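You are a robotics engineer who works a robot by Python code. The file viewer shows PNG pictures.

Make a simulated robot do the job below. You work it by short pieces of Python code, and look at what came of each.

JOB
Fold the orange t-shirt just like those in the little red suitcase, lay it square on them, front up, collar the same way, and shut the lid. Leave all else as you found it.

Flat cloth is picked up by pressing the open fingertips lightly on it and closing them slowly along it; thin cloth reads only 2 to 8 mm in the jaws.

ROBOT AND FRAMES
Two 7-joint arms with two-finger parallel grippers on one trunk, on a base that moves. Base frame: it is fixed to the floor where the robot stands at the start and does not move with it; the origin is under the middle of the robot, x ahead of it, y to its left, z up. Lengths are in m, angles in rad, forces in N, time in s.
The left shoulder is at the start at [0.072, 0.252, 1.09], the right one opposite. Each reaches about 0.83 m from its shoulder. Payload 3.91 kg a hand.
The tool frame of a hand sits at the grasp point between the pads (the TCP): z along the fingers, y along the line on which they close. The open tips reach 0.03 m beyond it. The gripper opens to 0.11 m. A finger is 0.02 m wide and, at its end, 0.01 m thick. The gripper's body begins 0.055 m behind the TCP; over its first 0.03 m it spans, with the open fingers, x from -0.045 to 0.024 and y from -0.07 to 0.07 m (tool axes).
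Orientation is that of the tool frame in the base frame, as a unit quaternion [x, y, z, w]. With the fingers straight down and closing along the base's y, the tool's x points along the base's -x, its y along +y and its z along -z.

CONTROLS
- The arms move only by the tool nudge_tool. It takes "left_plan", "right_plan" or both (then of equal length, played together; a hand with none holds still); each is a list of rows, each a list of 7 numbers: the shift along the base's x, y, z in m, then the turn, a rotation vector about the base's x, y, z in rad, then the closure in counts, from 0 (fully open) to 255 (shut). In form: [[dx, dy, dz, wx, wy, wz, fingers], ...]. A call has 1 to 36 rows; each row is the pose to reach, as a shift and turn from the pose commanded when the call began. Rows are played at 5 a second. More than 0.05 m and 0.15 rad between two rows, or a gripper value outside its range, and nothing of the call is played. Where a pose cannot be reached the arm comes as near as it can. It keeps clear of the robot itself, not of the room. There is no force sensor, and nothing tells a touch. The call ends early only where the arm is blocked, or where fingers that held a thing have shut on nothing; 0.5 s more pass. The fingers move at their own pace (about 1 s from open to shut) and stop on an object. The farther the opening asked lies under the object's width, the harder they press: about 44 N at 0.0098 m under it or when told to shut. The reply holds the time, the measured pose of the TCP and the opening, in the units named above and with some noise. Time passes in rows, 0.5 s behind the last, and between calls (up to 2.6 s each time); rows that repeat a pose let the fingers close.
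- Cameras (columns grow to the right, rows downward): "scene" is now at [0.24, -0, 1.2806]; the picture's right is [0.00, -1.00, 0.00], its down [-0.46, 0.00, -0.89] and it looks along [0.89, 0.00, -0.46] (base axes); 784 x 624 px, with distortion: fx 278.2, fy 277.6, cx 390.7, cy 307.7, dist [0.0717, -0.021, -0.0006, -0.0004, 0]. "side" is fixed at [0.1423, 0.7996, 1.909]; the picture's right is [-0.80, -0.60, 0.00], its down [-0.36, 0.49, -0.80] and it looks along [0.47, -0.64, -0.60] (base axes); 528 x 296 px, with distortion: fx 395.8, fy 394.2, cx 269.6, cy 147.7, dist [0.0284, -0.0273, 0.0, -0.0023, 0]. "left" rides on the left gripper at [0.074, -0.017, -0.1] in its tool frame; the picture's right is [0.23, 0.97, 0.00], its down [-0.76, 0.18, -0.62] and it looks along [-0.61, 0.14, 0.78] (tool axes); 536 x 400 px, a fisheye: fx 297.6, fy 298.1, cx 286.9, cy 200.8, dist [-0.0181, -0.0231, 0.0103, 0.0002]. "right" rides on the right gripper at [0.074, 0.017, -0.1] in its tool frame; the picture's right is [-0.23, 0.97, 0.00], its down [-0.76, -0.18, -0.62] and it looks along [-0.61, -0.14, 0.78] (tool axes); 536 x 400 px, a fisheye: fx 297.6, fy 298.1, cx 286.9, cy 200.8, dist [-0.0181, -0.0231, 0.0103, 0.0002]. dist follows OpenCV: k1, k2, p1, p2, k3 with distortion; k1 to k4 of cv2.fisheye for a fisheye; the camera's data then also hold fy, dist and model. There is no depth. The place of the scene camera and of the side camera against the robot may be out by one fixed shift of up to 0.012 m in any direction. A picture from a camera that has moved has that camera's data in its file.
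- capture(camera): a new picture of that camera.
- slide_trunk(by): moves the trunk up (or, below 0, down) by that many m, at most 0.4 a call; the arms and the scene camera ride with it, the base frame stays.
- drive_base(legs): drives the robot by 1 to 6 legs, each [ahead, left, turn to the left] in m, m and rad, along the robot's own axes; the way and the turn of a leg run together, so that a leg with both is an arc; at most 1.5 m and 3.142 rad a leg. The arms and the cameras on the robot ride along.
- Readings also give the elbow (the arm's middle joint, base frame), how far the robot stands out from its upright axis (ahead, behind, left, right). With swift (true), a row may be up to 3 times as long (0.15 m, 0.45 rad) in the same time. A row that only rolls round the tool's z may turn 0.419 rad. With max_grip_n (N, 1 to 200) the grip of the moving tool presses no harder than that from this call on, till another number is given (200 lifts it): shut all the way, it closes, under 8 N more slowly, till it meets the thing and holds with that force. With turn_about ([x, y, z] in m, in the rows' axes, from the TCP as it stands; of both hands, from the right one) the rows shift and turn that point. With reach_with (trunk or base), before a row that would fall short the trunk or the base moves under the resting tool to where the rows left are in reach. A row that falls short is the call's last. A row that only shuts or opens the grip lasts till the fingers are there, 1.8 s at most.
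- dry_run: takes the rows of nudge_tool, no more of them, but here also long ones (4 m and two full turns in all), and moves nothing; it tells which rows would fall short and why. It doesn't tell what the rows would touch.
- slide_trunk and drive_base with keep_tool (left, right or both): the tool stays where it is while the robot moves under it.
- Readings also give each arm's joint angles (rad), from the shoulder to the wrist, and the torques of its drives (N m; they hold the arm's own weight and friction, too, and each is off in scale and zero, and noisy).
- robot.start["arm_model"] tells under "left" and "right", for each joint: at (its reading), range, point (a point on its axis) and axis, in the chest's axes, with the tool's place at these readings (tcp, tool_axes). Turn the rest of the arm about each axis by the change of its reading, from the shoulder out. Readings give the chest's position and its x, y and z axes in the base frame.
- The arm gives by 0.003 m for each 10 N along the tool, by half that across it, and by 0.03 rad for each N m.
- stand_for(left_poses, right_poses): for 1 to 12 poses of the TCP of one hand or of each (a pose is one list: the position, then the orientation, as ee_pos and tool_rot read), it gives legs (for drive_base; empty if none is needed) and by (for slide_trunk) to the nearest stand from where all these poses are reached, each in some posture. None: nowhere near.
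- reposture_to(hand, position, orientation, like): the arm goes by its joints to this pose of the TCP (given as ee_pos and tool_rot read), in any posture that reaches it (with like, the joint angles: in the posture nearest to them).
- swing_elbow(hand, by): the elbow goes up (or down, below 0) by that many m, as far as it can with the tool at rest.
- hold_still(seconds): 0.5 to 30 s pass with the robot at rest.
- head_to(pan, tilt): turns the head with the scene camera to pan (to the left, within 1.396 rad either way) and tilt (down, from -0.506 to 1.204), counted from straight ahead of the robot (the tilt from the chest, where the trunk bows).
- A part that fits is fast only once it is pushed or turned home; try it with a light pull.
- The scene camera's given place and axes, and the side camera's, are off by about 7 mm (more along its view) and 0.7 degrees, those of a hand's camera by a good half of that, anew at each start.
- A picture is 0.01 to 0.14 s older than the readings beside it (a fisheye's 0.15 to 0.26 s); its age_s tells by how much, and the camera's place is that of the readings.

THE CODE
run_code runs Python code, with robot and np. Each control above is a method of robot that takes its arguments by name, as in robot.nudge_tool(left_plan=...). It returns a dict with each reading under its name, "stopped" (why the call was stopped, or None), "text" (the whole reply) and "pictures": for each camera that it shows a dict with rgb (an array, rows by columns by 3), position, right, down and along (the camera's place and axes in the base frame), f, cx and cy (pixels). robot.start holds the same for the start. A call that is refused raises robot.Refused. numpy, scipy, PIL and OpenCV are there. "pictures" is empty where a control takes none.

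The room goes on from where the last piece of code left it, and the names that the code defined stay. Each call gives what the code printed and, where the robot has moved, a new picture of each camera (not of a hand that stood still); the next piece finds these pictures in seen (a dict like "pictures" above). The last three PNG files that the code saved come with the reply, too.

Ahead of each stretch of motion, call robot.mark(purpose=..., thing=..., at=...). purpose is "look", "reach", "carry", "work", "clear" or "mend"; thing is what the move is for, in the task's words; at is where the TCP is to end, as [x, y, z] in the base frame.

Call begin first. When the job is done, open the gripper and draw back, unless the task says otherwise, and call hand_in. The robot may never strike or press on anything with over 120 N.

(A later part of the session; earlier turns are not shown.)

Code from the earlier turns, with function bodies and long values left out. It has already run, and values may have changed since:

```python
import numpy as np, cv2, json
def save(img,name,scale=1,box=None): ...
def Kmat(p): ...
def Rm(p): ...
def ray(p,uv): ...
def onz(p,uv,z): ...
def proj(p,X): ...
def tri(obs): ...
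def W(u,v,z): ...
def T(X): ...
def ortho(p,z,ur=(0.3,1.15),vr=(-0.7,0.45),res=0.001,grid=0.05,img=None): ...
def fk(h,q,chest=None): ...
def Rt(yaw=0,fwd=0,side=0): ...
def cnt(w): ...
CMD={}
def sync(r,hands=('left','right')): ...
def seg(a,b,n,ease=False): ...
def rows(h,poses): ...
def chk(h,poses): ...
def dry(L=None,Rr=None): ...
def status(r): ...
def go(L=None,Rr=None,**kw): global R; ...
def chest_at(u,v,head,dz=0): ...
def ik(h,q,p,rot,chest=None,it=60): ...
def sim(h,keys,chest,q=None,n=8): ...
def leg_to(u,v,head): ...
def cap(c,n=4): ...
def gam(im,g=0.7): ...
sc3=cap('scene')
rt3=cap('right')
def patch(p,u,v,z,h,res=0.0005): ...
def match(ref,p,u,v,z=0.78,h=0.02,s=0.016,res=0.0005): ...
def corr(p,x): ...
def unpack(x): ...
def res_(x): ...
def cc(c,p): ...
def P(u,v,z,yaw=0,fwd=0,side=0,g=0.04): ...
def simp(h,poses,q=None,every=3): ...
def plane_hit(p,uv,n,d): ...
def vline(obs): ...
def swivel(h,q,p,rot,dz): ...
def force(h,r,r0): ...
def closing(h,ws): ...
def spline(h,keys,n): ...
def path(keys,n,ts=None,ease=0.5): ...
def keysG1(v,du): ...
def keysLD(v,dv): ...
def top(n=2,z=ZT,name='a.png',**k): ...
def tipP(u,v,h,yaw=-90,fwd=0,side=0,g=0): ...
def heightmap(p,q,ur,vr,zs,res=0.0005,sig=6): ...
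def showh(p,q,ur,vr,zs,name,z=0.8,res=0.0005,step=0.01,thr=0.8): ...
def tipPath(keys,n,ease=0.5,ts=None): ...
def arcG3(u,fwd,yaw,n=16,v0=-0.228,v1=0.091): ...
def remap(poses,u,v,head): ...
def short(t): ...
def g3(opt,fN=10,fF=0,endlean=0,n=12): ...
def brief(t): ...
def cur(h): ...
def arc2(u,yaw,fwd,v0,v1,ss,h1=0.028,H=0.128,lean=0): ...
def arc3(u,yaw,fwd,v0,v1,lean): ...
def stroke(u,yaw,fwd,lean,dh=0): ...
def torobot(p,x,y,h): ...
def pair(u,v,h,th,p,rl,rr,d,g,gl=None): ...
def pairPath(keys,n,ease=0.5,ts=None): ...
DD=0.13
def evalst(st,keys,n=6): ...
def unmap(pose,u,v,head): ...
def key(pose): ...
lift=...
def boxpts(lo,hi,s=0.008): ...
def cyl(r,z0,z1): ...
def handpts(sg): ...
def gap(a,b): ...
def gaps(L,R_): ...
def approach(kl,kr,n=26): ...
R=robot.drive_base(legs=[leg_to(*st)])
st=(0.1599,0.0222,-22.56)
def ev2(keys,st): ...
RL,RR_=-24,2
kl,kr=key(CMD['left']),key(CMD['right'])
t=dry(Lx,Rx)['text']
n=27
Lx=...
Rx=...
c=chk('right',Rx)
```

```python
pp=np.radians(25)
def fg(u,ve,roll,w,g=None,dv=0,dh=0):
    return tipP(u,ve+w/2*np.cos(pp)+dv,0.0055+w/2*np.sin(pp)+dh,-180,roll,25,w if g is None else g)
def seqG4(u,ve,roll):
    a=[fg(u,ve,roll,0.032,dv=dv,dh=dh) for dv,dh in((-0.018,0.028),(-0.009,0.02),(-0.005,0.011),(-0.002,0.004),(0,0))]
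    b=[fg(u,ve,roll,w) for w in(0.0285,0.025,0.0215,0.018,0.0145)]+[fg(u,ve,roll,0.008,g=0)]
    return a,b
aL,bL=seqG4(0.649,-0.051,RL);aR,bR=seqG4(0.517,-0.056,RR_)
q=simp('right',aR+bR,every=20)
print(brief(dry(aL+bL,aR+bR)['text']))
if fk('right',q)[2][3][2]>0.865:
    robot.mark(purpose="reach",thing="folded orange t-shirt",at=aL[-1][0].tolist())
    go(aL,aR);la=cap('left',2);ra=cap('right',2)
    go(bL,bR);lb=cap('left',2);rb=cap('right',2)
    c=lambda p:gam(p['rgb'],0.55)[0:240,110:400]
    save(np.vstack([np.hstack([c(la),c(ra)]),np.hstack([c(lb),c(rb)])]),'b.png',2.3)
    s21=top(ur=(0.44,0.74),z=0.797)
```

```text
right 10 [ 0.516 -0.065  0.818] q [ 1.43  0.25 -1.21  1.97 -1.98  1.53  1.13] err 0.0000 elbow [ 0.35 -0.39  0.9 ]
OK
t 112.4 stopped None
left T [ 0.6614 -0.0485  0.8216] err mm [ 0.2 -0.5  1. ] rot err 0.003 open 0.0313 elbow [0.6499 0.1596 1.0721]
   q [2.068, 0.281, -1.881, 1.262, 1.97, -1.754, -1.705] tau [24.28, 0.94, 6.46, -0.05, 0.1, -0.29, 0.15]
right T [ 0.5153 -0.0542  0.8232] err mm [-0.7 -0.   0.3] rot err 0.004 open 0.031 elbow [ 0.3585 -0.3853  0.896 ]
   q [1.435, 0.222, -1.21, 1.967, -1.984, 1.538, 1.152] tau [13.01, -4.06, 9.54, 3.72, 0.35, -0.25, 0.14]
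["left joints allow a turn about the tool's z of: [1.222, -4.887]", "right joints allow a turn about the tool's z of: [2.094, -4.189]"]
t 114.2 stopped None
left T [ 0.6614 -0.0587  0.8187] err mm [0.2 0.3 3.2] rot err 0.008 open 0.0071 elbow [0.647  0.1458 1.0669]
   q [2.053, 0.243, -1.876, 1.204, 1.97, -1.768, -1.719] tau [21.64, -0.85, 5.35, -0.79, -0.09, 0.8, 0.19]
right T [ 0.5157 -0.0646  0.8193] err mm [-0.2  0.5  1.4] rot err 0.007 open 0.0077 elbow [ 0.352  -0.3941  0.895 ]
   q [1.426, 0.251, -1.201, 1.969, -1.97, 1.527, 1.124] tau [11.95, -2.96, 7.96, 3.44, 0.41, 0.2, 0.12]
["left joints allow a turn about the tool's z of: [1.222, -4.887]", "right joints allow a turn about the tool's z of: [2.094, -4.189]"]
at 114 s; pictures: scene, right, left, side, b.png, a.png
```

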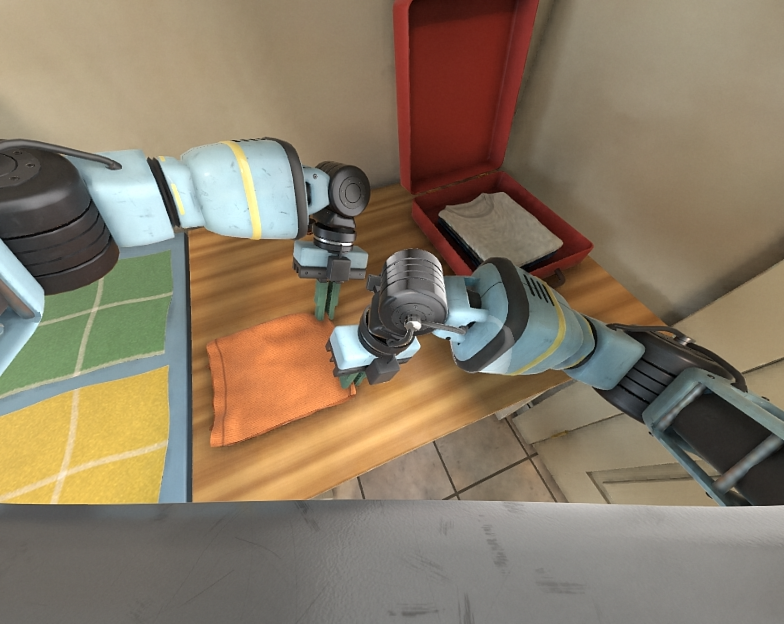

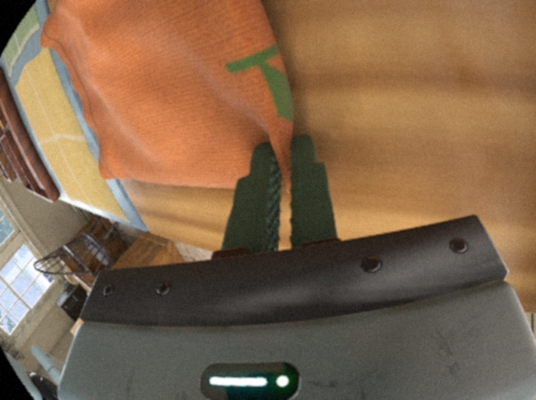

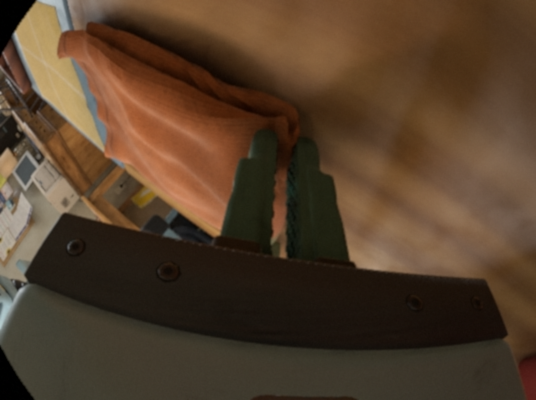

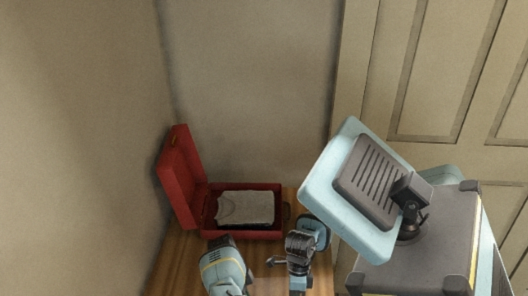

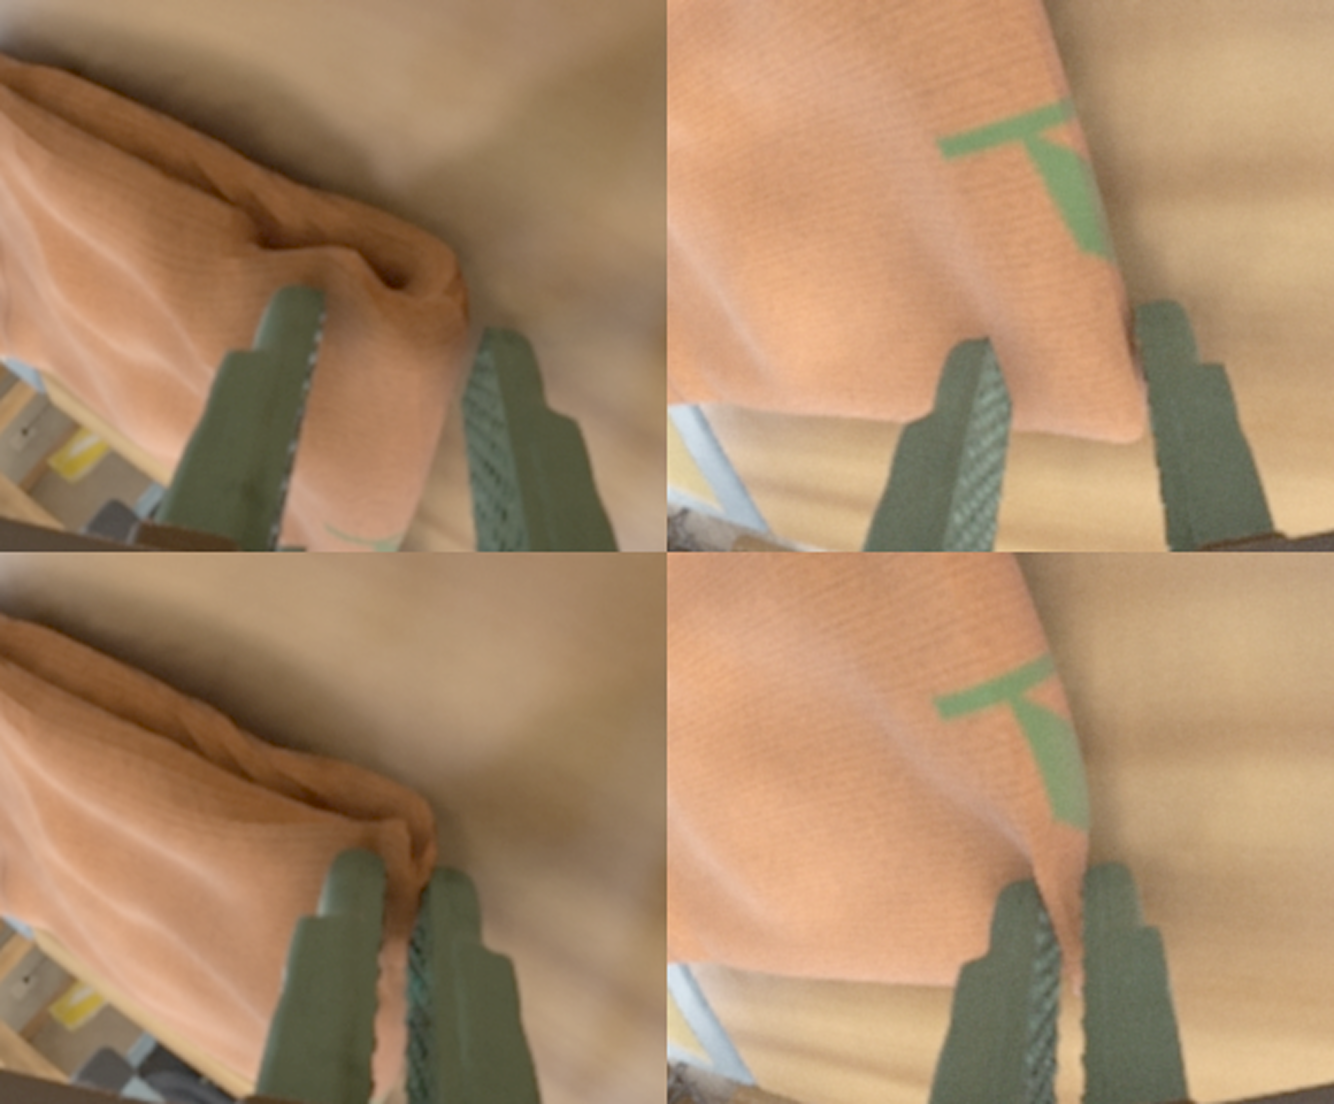

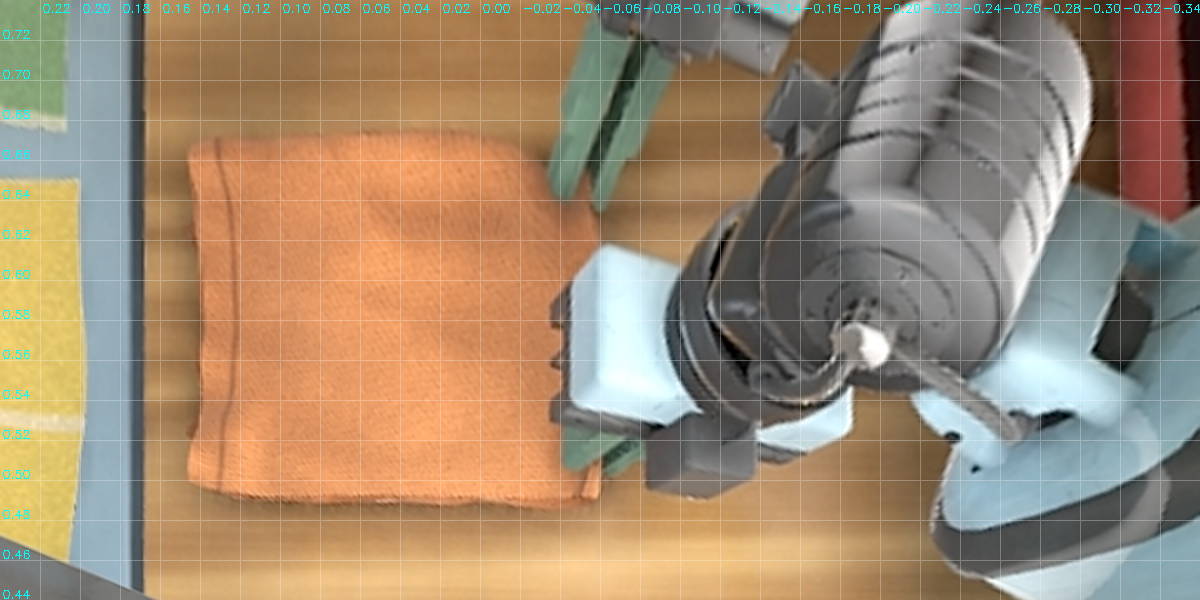

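```python
DD=0.132
lift=[(0.583,-0.05,0.009,2.2,25,RL,RR_,DD,0),(0.585,-0.04,0.07,2.2,22,RL,RR_,DD,0),(0.60,-0.045,0.15,4,15,-24.5,1.5,DD,0),(0.64,-0.08,0.23,14,0,-26,0,DD,0),(0.70,-0.17,0.28,45,-28,-28,-2,DD,0),(0.772,-0.34,0.298,82,-52,-31,-6,DD,0),(0.812,-0.449,0.285,93.5,-58,-32,-7,DD,0)]
L,Rr_=pairPath(lift,36,0.5)
t=dry(L,Rr_)['text'];print(short(t),chk('left',L),chk('right',Rr_),gaps(L,Rr_).min())
simp('right',Rr_,every=6)
if t.startswith('every'):
    robot.mark(purpose="carry",thing="folded orange t-shirt",at=L[-1][0].tolist())
    go(L[:20],Rr_[:20])
```

```text
every row is in reach [0.021 0.123] [0.024 0.123] 0.02
right 5 [ 0.523 -0.054  0.919] q [ 1.65  0.11 -1.12  1.95 -1.8   1.75  1.24] err 0.0000 elbow [ 0.41 -0.37  0.96]
right 11 [ 0.568 -0.087  1.033] q [ 2.04  0.   -1.1   1.64 -1.58  1.99  1.03] err 0.0000 elbow [ 0.45 -0.34  1.08]
right 17 [ 0.63  -0.181  1.085] q [ 2.37  0.11 -1.38  1.53 -1.69  1.96  0.3 ] err 0.0000 elbow [ 0.42 -0.37  1.19]
right 23 [ 0.694 -0.304  1.099] q [ 2.37  0.41 -1.48  1.66 -2.04  1.59 -0.31] err 0.0000 elbow [ 0.37 -0.46  1.18]
right 29 [ 0.752 -0.424  1.098] q [ 2.27  0.63 -1.47  1.5  -2.1   1.08 -0.83] err 0.0000 elbow [ 0.32 -0.51  1.14]
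right 35 [ 0.791 -0.513  1.084] q [ 2.18  0.63 -1.41  1.14 -1.85  0.79 -1.35] err 0.0000 elbow [ 0.33 -0.51  1.12]
t 118.7 stopped None
left T [ 0.7494 -0.1135  1.0889] err mm [-0.2 -0.5  0.3] rot err 0.002 open 0.0059 elbow [0.6399 0.2936 1.1731]
   q [2.4, 0.677, -1.583, 1.573, 1.983, -1.056, -1.162] tau [22.69, -0.25, 9.03, -1.84, 0.27, 0.62, 0.15]
right T [ 0.6515 -0.2197  1.0921] err mm [-0.2  0.2  0.4] rot err 0.006 open 0.0065 elbow [ 0.3914 -0.3894  1.2371]
   q [2.559, 0.197, -1.639, 1.581, -1.642, 1.702, 0.108] tau [16.72, -0.53, 10.35, -1.57, -0.38, 0.25, 0.22]
["left joints allow a turn about the tool's z of: [1.92, -4.712]", "right joints allow a turn about the tool's z of: [2.967, -2.967]"]
at 119 s; pictures: scene, right, left, side
```

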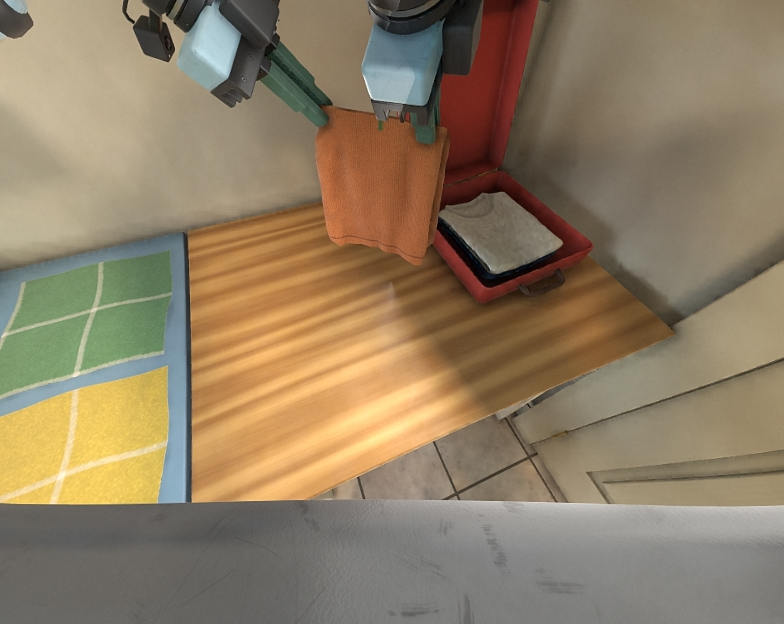

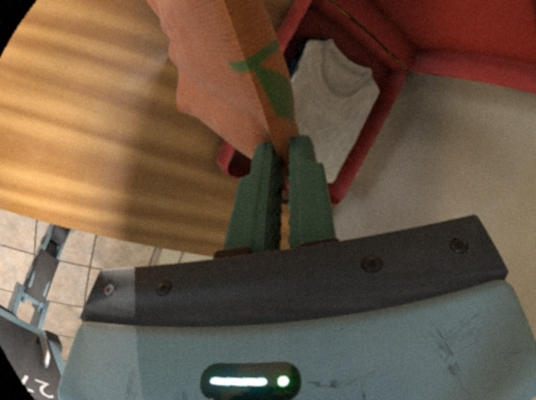

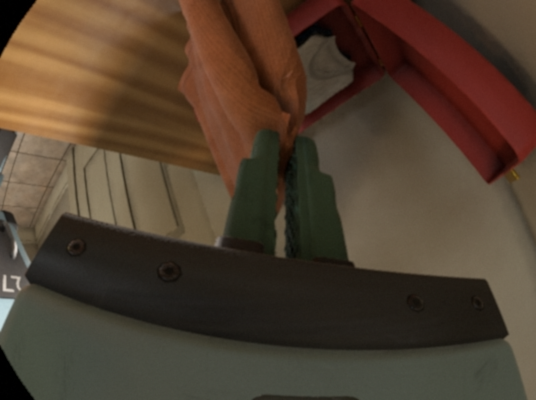

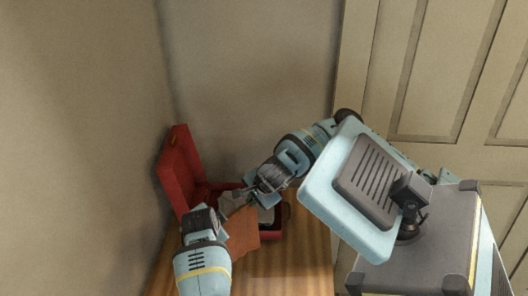

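```python
s22=cap('scene',4);r22=cap('right',5);d22=cap('side',4)
kw=dict(ur=(0.55,0.89),vr=(-0.60,-0.31),res=0.0005,grid=0.02)
ims=[gam(ortho(cc(c,p),0.818,**kw),0.6) for c,p in (('scene',s22),('right',r22),('scene',sc3),('right',rt3))]
save(np.vstack([np.hstack(ims[:2]),np.hstack(ims[2:])]),'a.png')
save(gam(s22['rgb'],0.7),'b.png',5,(290,80,470,280))
```

```text
at 120 s; pictures: a.png, b.png
```

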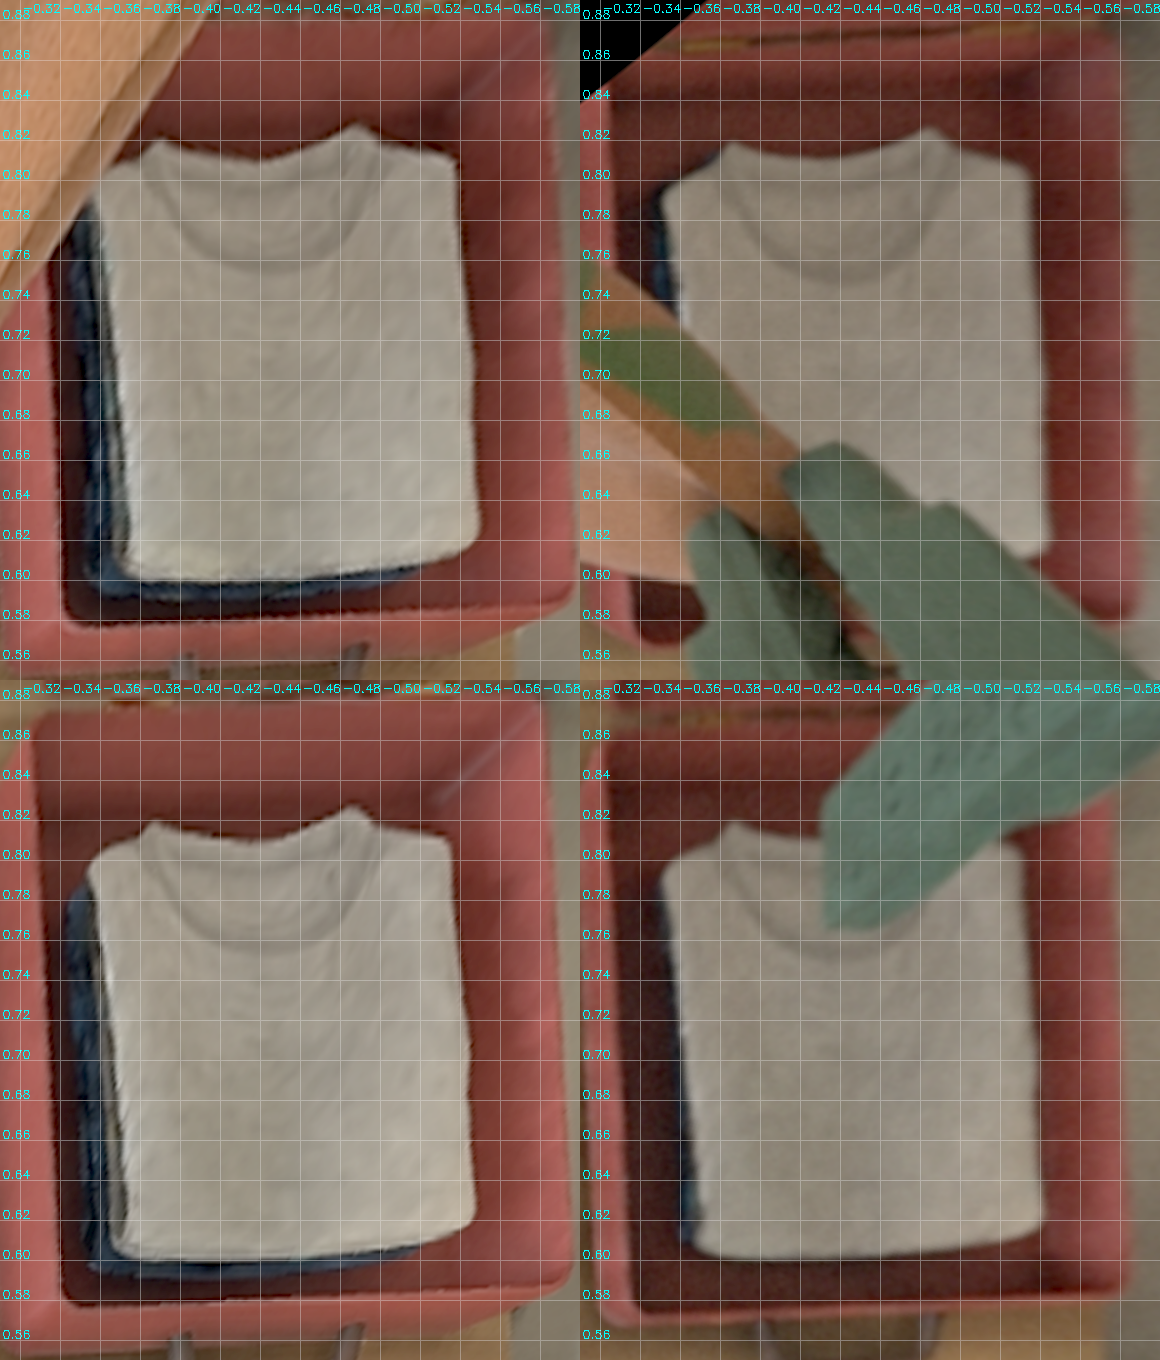

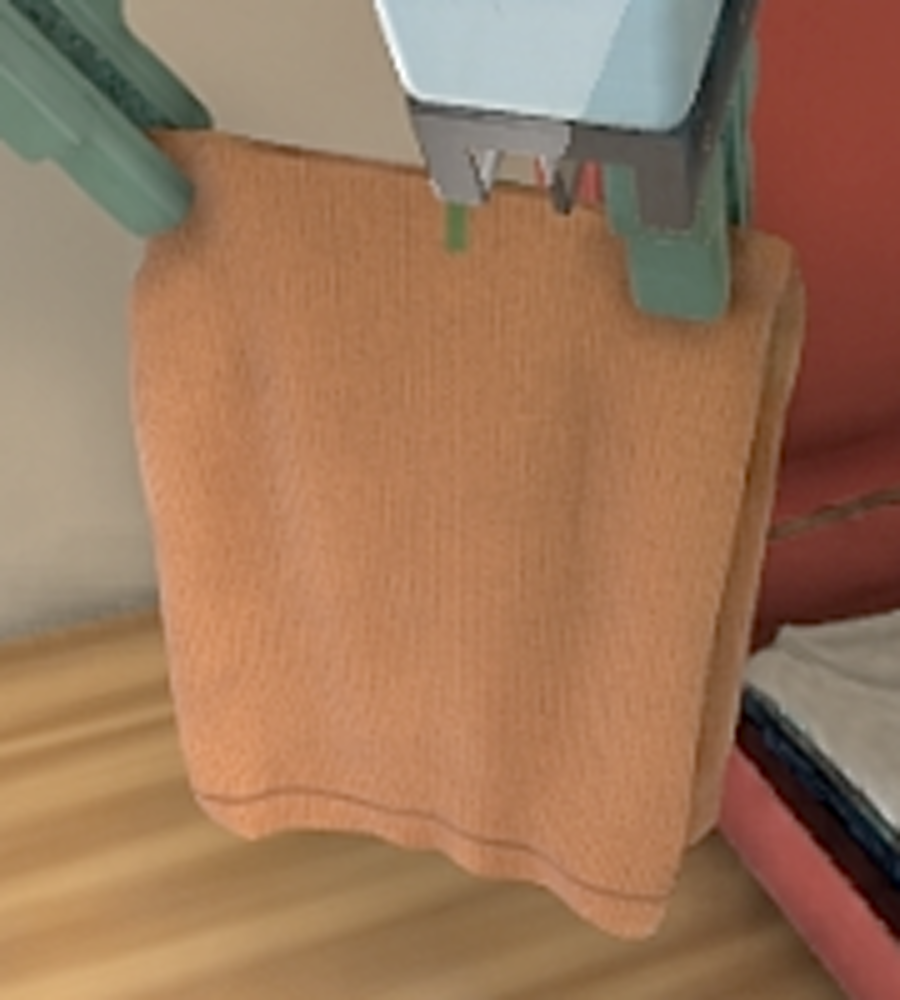

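```python
off=W(0,0.0145,-0.005)
def shift(ps): 
    n=len(ps);return [(p+off*((i+1)/n),r,g) for i,(p,r,g) in enumerate(ps)]
L2,R2=shift(L[20:]),shift(Rr_[20:])
t=dry(L2,R2)['text'];print(short(t))
if t.startswith('every'):
    robot.mark(purpose="carry",thing="folded orange t-shirt",at=L2[-1][0].tolist())
    go(L2,R2)
    s23=cap('scene',3);d23=cap('side',4);r23=cap('right',3);l23=cap('left',3)
    save(gam(s23['rgb'],0.65),'a.png',3.6,(360,0,640,300));save(gam(d23['rgb'],0.55),'b.png',5,(140,90,340,260))
```

```text
every row is in reach
t 123.7 stopped None
left T [ 0.7856 -0.354   1.0764] err mm [ 0.2  0.1 -0.6] rot err 0.003 open 0.0056 elbow [0.5886 0.0419 1.1787]
   q [2.389, -0.113, -1.829, 1.033, 0.913, -0.941, 0.075] tau [25.88, 4.16, 6.12, -3.19, -0.86, 0.2, 0.18]
right T [ 0.7904 -0.4988  1.0792] err mm [-0.2 -0.5 -0.1] rot err 0.003 open 0.0062 elbow [ 0.3233 -0.5085  1.1471]
   q [2.3, 0.632, -1.655, 1.199, -1.782, 0.691, -1.241] tau [20.81, -2.4, 11.57, -0.52, -0.19, -0.49, 0.17]
["left joints allow a turn about the tool's z of: [1.222, -3.491]", "right joints allow a turn about the tool's z of: [4.363, -1.745]"]
at 124 s; pictures: scene, right, left, side, a.png, b.png
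```

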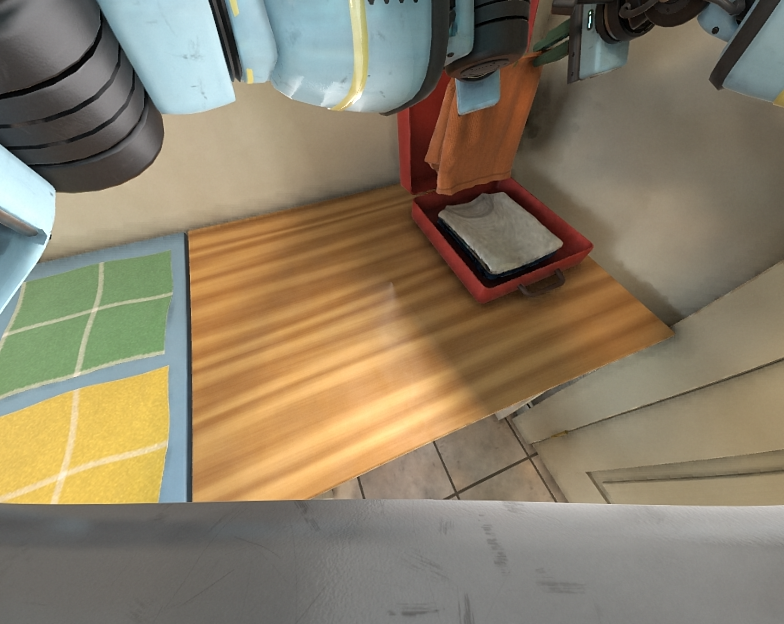

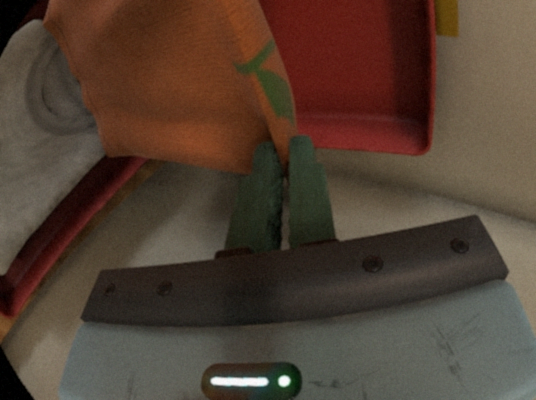

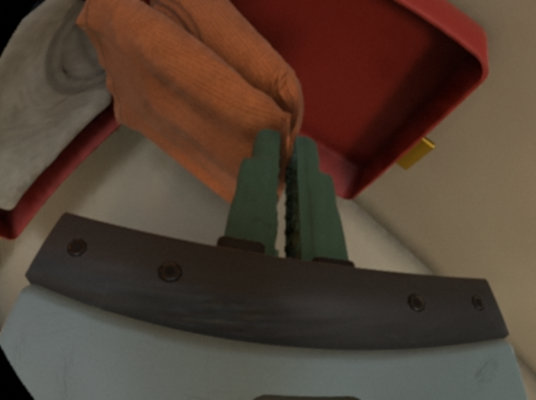

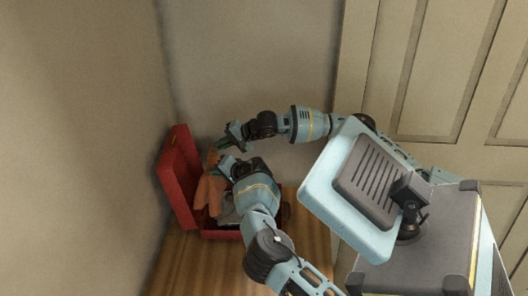

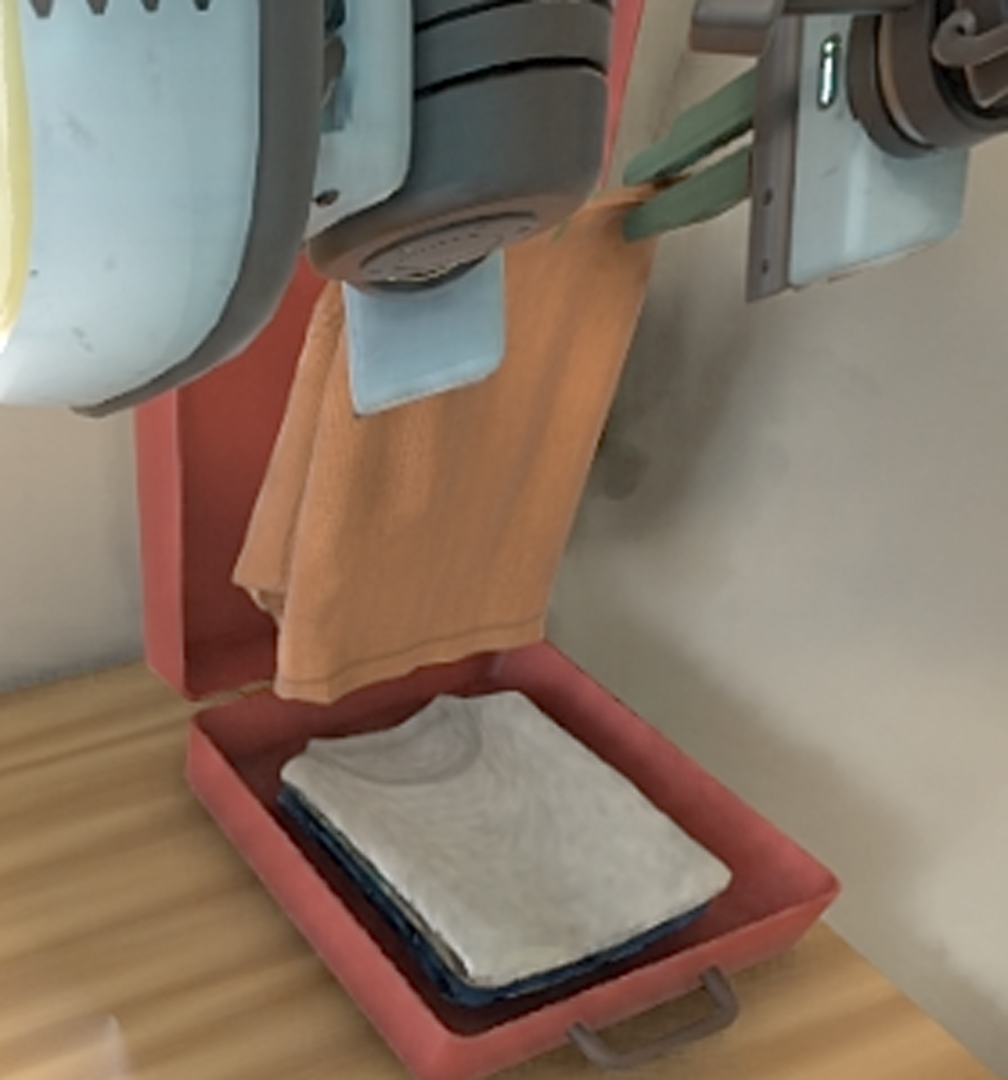

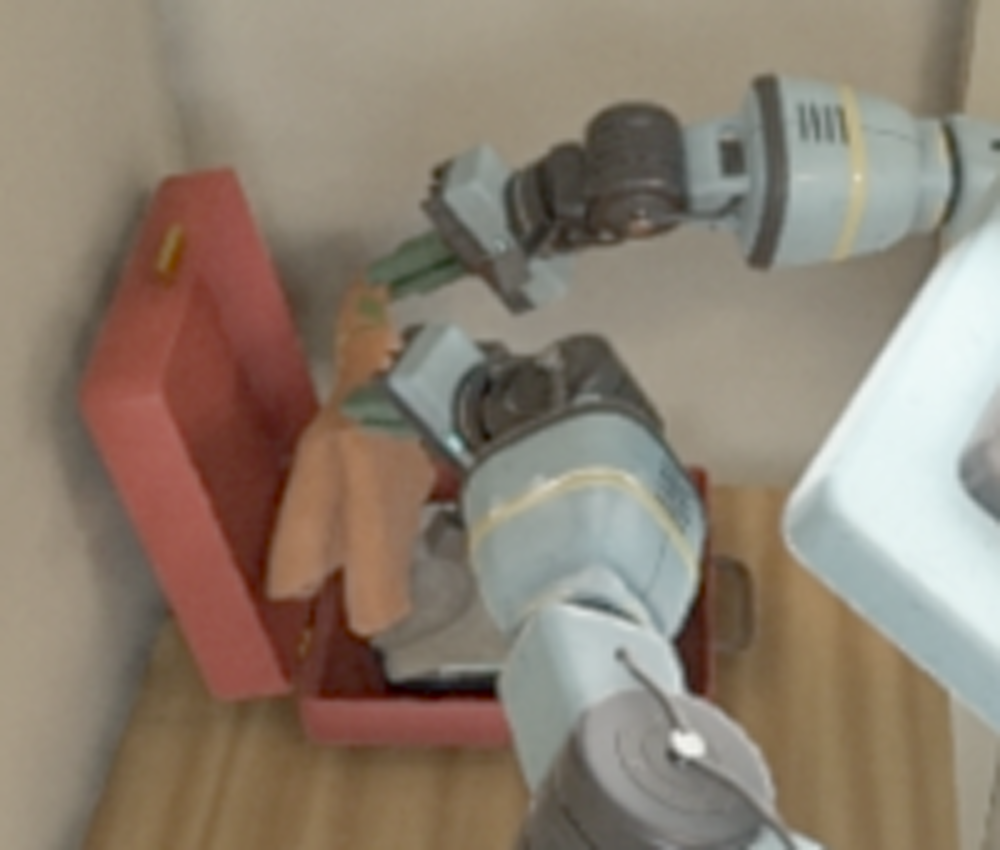

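```python
S_=cc('scene',s23);Lc=cc('left',l23);Rc=cc('right',r23)
sp=lambda x,y:(360+x/3.6,y/3.6);dp=lambda x,y:(140+x/5,90+y/5)
def tt(o):
    X,e=tri(o);return T(X).round(3),np.round(e,1).tolist()
print('hem right',tt([(S_,sp(543,638)),(Rc,(108,155)),(Lc,(118,122))]))
print('hem left (side)',tt([(S_,sp(276,693)),(d23,dp(362,636))]))
print('chest left',tt([(S_,sp(232,582)),(d23,dp(272,598))]))
print('hem left2',tt([(S_,sp(330,702)),(Rc,(48,22)),(Lc,(78,22))]))
save(np.hstack([gam(r23['rgb'],0.55)[0:230,0:330],gam(l23['rgb'],0.55)[0:230,0:330]]),'a.png',2.4)
```

```text
hem right (array([ 0.794, -0.52 ,  0.866]), [[-2.0, 0.4], [2.0, 1.3], [-1.7, 2.3]])
hem left (side) (array([ 0.824, -0.36 ,  0.854]), [[-0.2, 0.3], [-0.0, -0.2]])
chest left (array([ 0.884, -0.356,  0.892]), [[0.1, -0.1], [-0.0, 0.0]])
hem left2 (array([ 0.792, -0.373,  0.866]), [[-1.8, -0.2], [-1.1, 2.3], [0.1, 2.3]])
at 124 s; pictures: a.png
```

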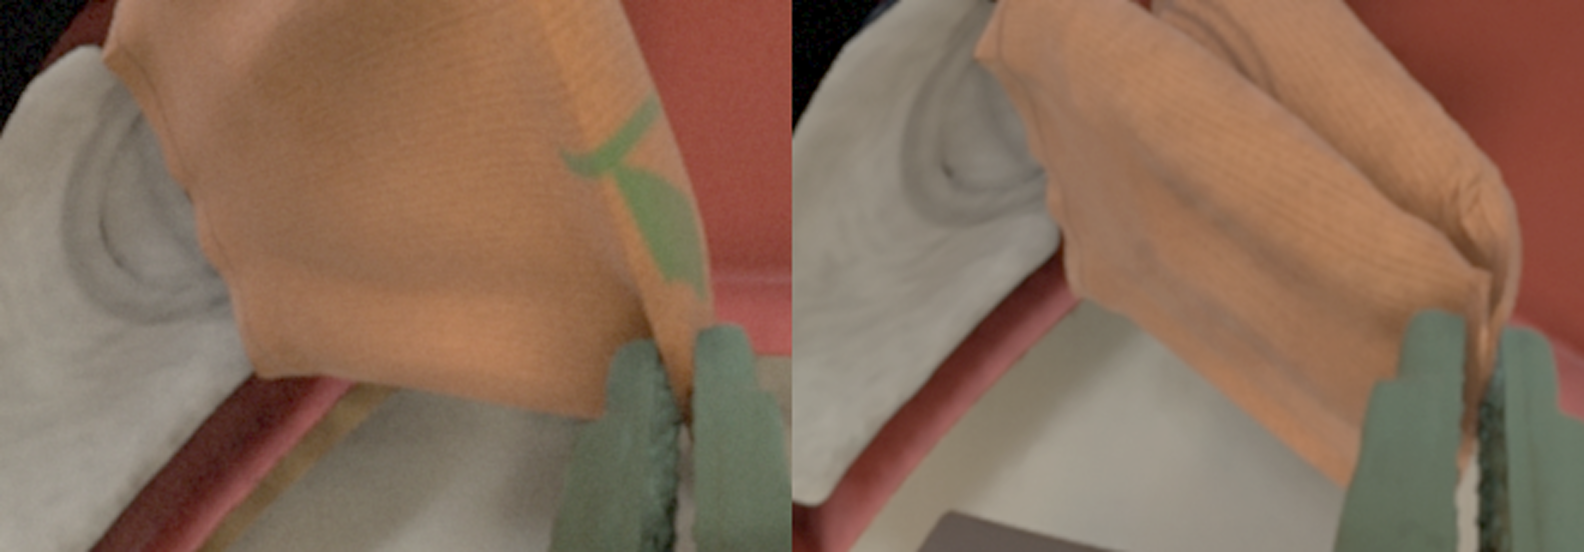

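```python
def vline_(u): return -0.4335-(0.812-u)*np.tan(np.radians(4))
ks=[(0.812,0.280,-58),(0.827,0.255,-58),(0.824,0.237,-57),(0.79,0.222,-56),(0.745,0.190,-53),(0.70,0.150,-50),(0.66,0.105,-47),(0.633,0.069,-44),(0.620,0.052,-42)]
lay=[(u,vline_(u),h,94,p,-32,-7,DD,0) for u,h,p in ks]
LL,RR=pairPath(lay,24,0.4)
t=dry(LL,RR)['text'];print(short(t),chk('left',LL));simp('right',RR,every=4)
if t.startswith('every'):
    robot.mark(purpose="carry",thing="folded orange t-shirt",at=LL[-1][0].tolist())
    go(LL[:14],RR[:14])
    s24=cap('scene',2);d24=cap('side',4)
    save(gam(s24['rgb'],0.65),'a.png',3.6,(380,60,660,340));save(gam(d24['rgb'],0.55),'b.png',5,(140,110,340,260))
```

```text
every row is in reach [0.016 0.016]
right 3 [ 0.804 -0.497  1.038] q [ 2.24  0.59 -1.67  1.14 -1.79  0.63 -1.26] err 0.0001 elbow [ 0.34 -0.5   1.13]
right 7 [ 0.754 -0.5    1.013] q [ 2.24  0.75 -1.71  1.39 -1.9   0.65 -1.12] err 0.0000 elbow [ 0.29 -0.53  1.12]
right 11 [ 0.706 -0.503  0.975] q [ 2.22  0.88 -1.74  1.58 -1.98  0.68 -1.04] err 0.0000 elbow [ 0.25 -0.55  1.11]
right 15 [ 0.661 -0.506  0.931] q [ 2.17  0.99 -1.78  1.71 -2.06  0.68 -0.98] err 0.0000 elbow [ 0.22 -0.56  1.1 ]
right 19 [ 0.627 -0.509  0.888] q [ 2.12  1.05 -1.81  1.79 -2.13  0.67 -0.95] err 0.0001 elbow [ 0.2  -0.57  1.09]
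right 23 [ 0.604 -0.51   0.858] q [ 2.09  1.08 -1.84  1.82 -2.15  0.68 -0.95] err 0.0001 elbow [ 0.19 -0.57  1.08]
t 127.5 stopped None
left T [ 0.675  -0.3608  0.9509] err mm [-0.5  0.1  0.4] rot err 0.007 open 0.0056 elbow [0.5897 0.027  1.133 ]
   q [2.264, -0.157, -1.883, 1.326, 0.752, -1.108, 0.473] tau [22.08, 1.7, 7.64, -2.25, -0.69, -0.06, 0.18]
right T [ 0.6821 -0.5047  0.9531] err mm [-0.2  0.4 -0.2] rot err 0.006 open 0.0062 elbow [ 0.2367 -0.5579  1.1069]
   q [2.208, 0.941, -1.766, 1.658, -2.025, 0.677, -1.002] tau [16.15, -2.82, 12.39, -0.31, -0.34, -0.23, 0.19]
["left joints allow a turn about the tool's z of: [0.524, -3.316]", "right joints allow a turn about the tool's z of: [5.061, -2.443]"]
at 128 s; pictures: scene, right, left, side, a.png, b.png
```

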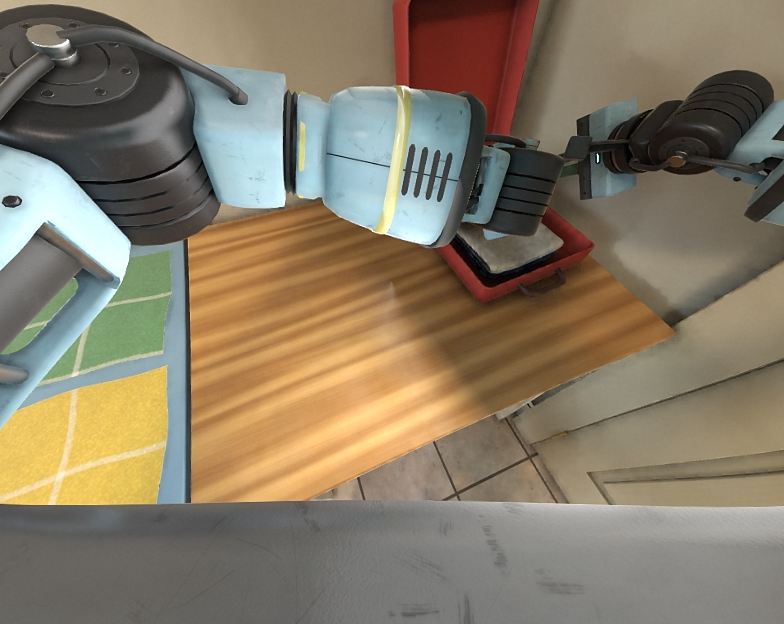

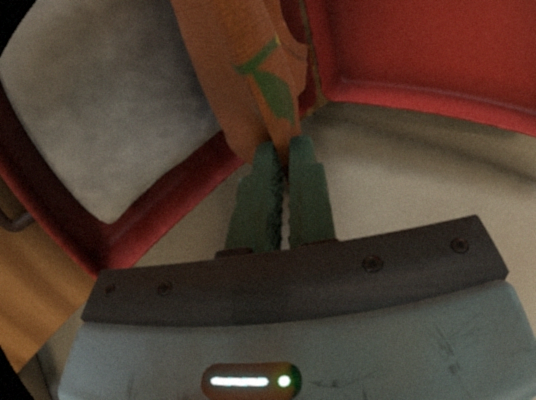

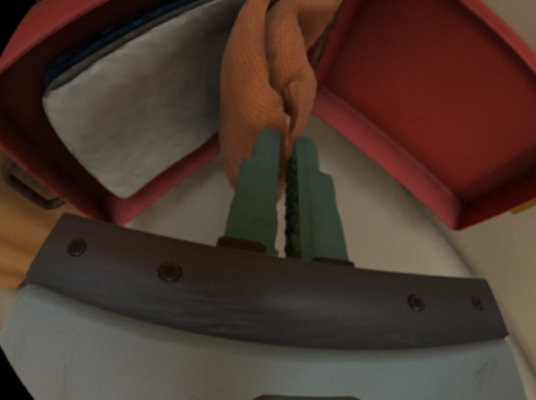

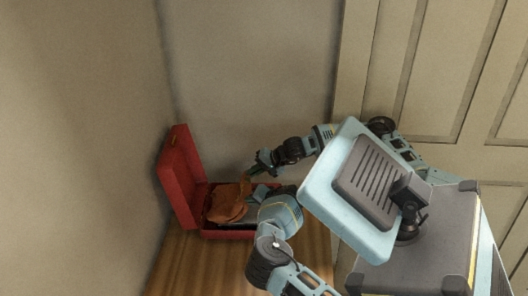

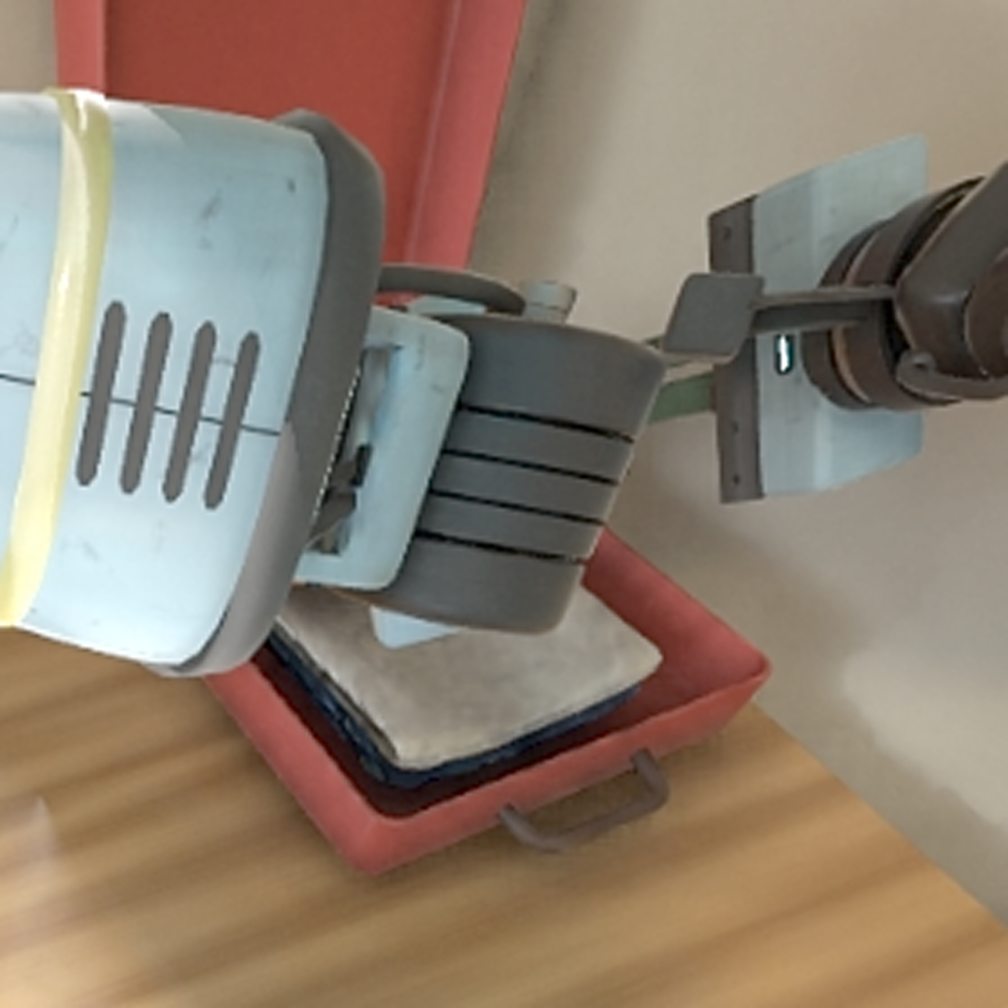

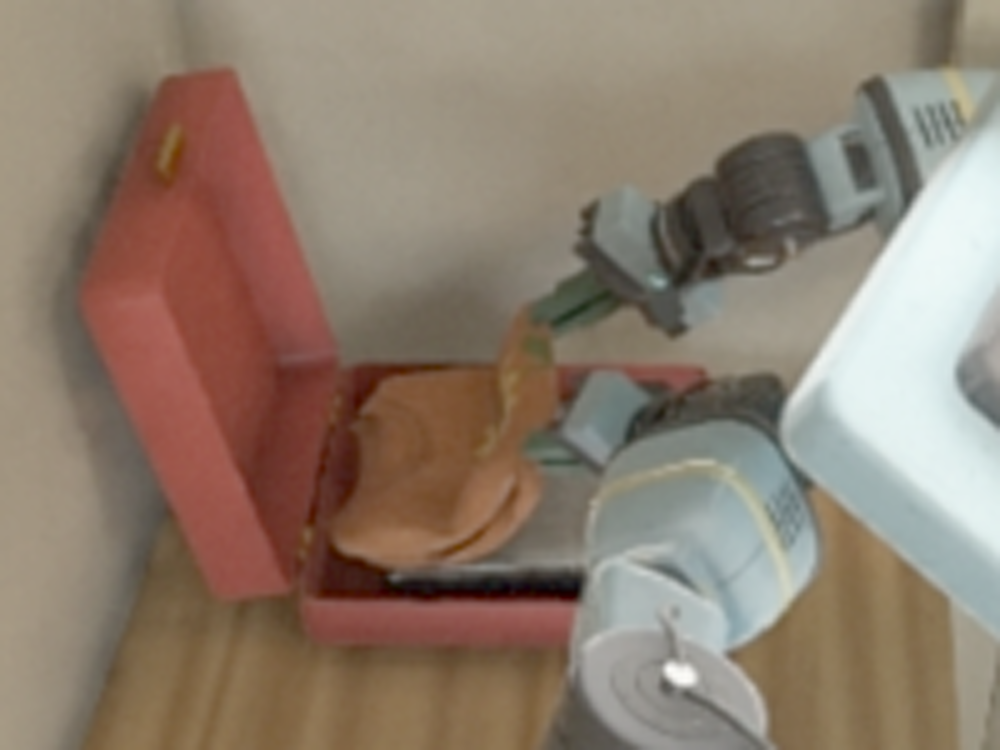

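```python
R=robot.swing_elbow(hand='right',by=0.11);status(R);print(R['stands out'])
q=simp('right',RR[14:],every=3)
t=dry(LL[14:],RR[14:])['text'];print(short(t))
if t.startswith('every') and T(fk('right',q)[2][3])[1]>-0.535:
    go(LL[14:],RR[14:])
    s25=cap('scene',2);d25=cap('side',4);r25=cap('right',3);l25=cap('left',3)
    save(gam(d25['rgb'],0.55),'b.png',6,(170,150,330,260))
    save(np.hstack([gam(r25['rgb'],0.55)[0:280,60:536],gam(l25['rgb'],0.55)[0:280,60:536]]),'a.png',1.7)
```

```text
t 129.6 stopped None
left T [ 0.6754 -0.3611  0.9501] err mm [-0.1 -0.1 -0.4] rot err 0.005 open 0.0056 elbow [0.5892 0.0262 1.1341]
   q [2.26, -0.159, -1.888, 1.323, 0.752, -1.103, 0.475] tau [23.89, 2.68, 7.33, -2.38, -0.64, -0.08, 0.19]
right T [ 0.6822 -0.5047  0.9532] err mm [-0.1  0.4 -0.1] rot err 0.003 open 0.0062 elbow [ 0.2643 -0.5195  1.2191]
   q [2.697, 0.714, -2.538, 1.653, -1.995, 0.284, -0.621] tau [16.61, -5.49, 9.93, -3.04, 0.13, -0.06, 0.08]
[0.72, 0.3, 0.32, 0.54]
right 2 [ 0.652 -0.507  0.92 ] q [ 2.65  0.81 -2.51  1.74 -2.14  0.34 -0.56] err 0.0000 elbow [ 0.25 -0.54  1.2 ]
right 5 [ 0.627 -0.509  0.888] q [ 2.61  0.86 -2.51  1.79 -2.22  0.37 -0.54] err 0.0002 elbow [ 0.23 -0.55  1.18]
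right 8 [ 0.609 -0.51   0.864] q [ 2.58  0.89 -2.53  1.81 -2.25  0.38 -0.53] err 0.0001 elbow [ 0.23 -0.55  1.17]
right 9 [ 0.604 -0.51   0.858] q [ 2.58  0.89 -2.54  1.82 -2.25  0.39 -0.54] err 0.0000 elbow [ 0.23 -0.55  1.17]
every row is in reach
at 130 s; pictures: scene, side
```

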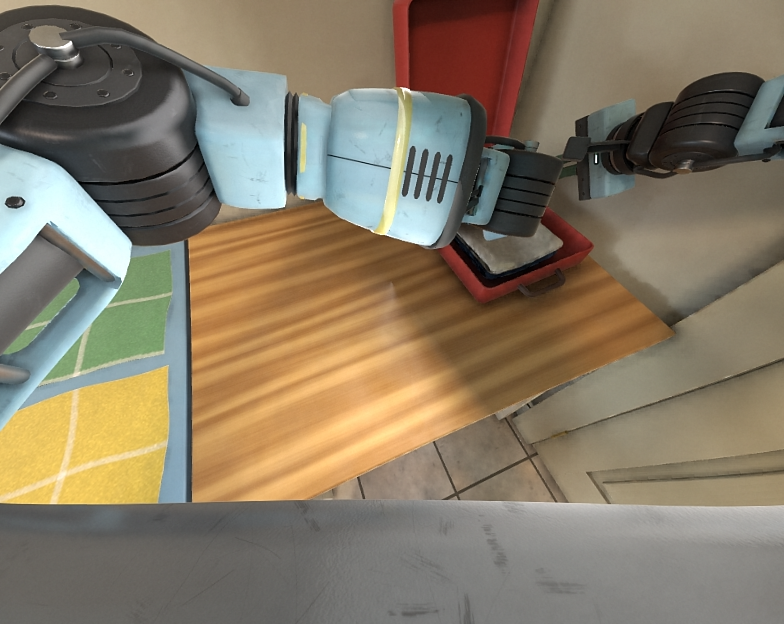

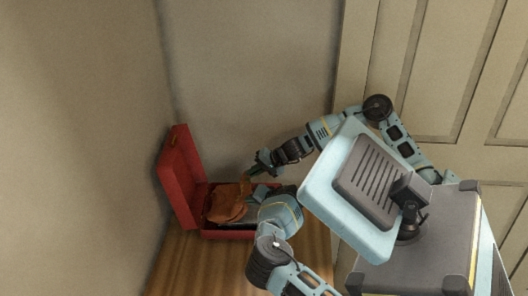

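```python
qn=np.array([2.208,0.941,-1.766,1.658,-2.025,0.677,-1.002]);ql=np.array(R['left_joint angles'])
for st in((0.16,0.022,-22.6),(0.125,0.03,-30),(0.11,0.04,-31),(0.10,0.03,-33),(0.10,0.05,-33)):
    ch=chest_at(*st);o=[]
    for h,q,ps in(('right',qn,RR[13:]),('right',np.array(R['right_joint angles']),RR[13:]),('left',ql,LL[13:])):
        e0=0
        for p,r,g in ps:
            q,e,pts_=ik(h,q,p,r,ch,200);e0=max(e0,e)
        o.append((T(pts_[3]).round(3).tolist(),round(q[3],2),round(e0,4)))
    print(st,o,brief(dry(remap(LL[13:],*st),remap(RR[13:],*st))['text']))
```

```text
(0.16, 0.022, -22.6) [([0.189, -0.567, 1.082], np.float64(1.81), np.float64(0.0002)), ([0.228, -0.547, 1.172], np.float64(1.81), np.float64(0.0002)), ([0.572, 0.003, 1.078], np.float64(1.35), np.float64(0.0002))] OK
(0.125, 0.03, -30) [([0.182, -0.536, 1.081], np.float64(1.52), np.float64(0.0002)), ([0.231, -0.497, 1.184], np.float64(1.52), np.float64(0.0002)), ([0.573, 0.001, 1.083], np.float64(1.41), np.float64(0.0002))] OK
(0.11, 0.04, -31) [([0.18, -0.518, 1.079], np.float64(1.41), np.float64(0.0002)), ([0.228, -0.477, 1.178], np.float64(1.41), np.float64(0.0001)), ([0.559, 0.006, 1.081], np.float64(1.35), np.float64(0.0002))] OK
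(0.1, 0.03, -33) [([0.18, -0.516, 1.078], np.float64(1.34), np.float64(0.0002)), ([0.221, -0.478, 1.17], np.float64(1.34), np.float64(0.0002)), ([0.566, 0.002, 1.085], np.float64(1.43), np.float64(0.0002))] OK
(0.1, 0.05, -33) [([0.178, -0.497, 1.076], np.float64(1.28), np.float64(0.0002)), ([0.21, -0.471, 1.151], np.float64(1.28), np.float64(0.0002)), ([0.554, 0.007, 1.081], np.float64(1.33), np.float64(0.0002))] OK
at 130 s; pictures: scene, side
```

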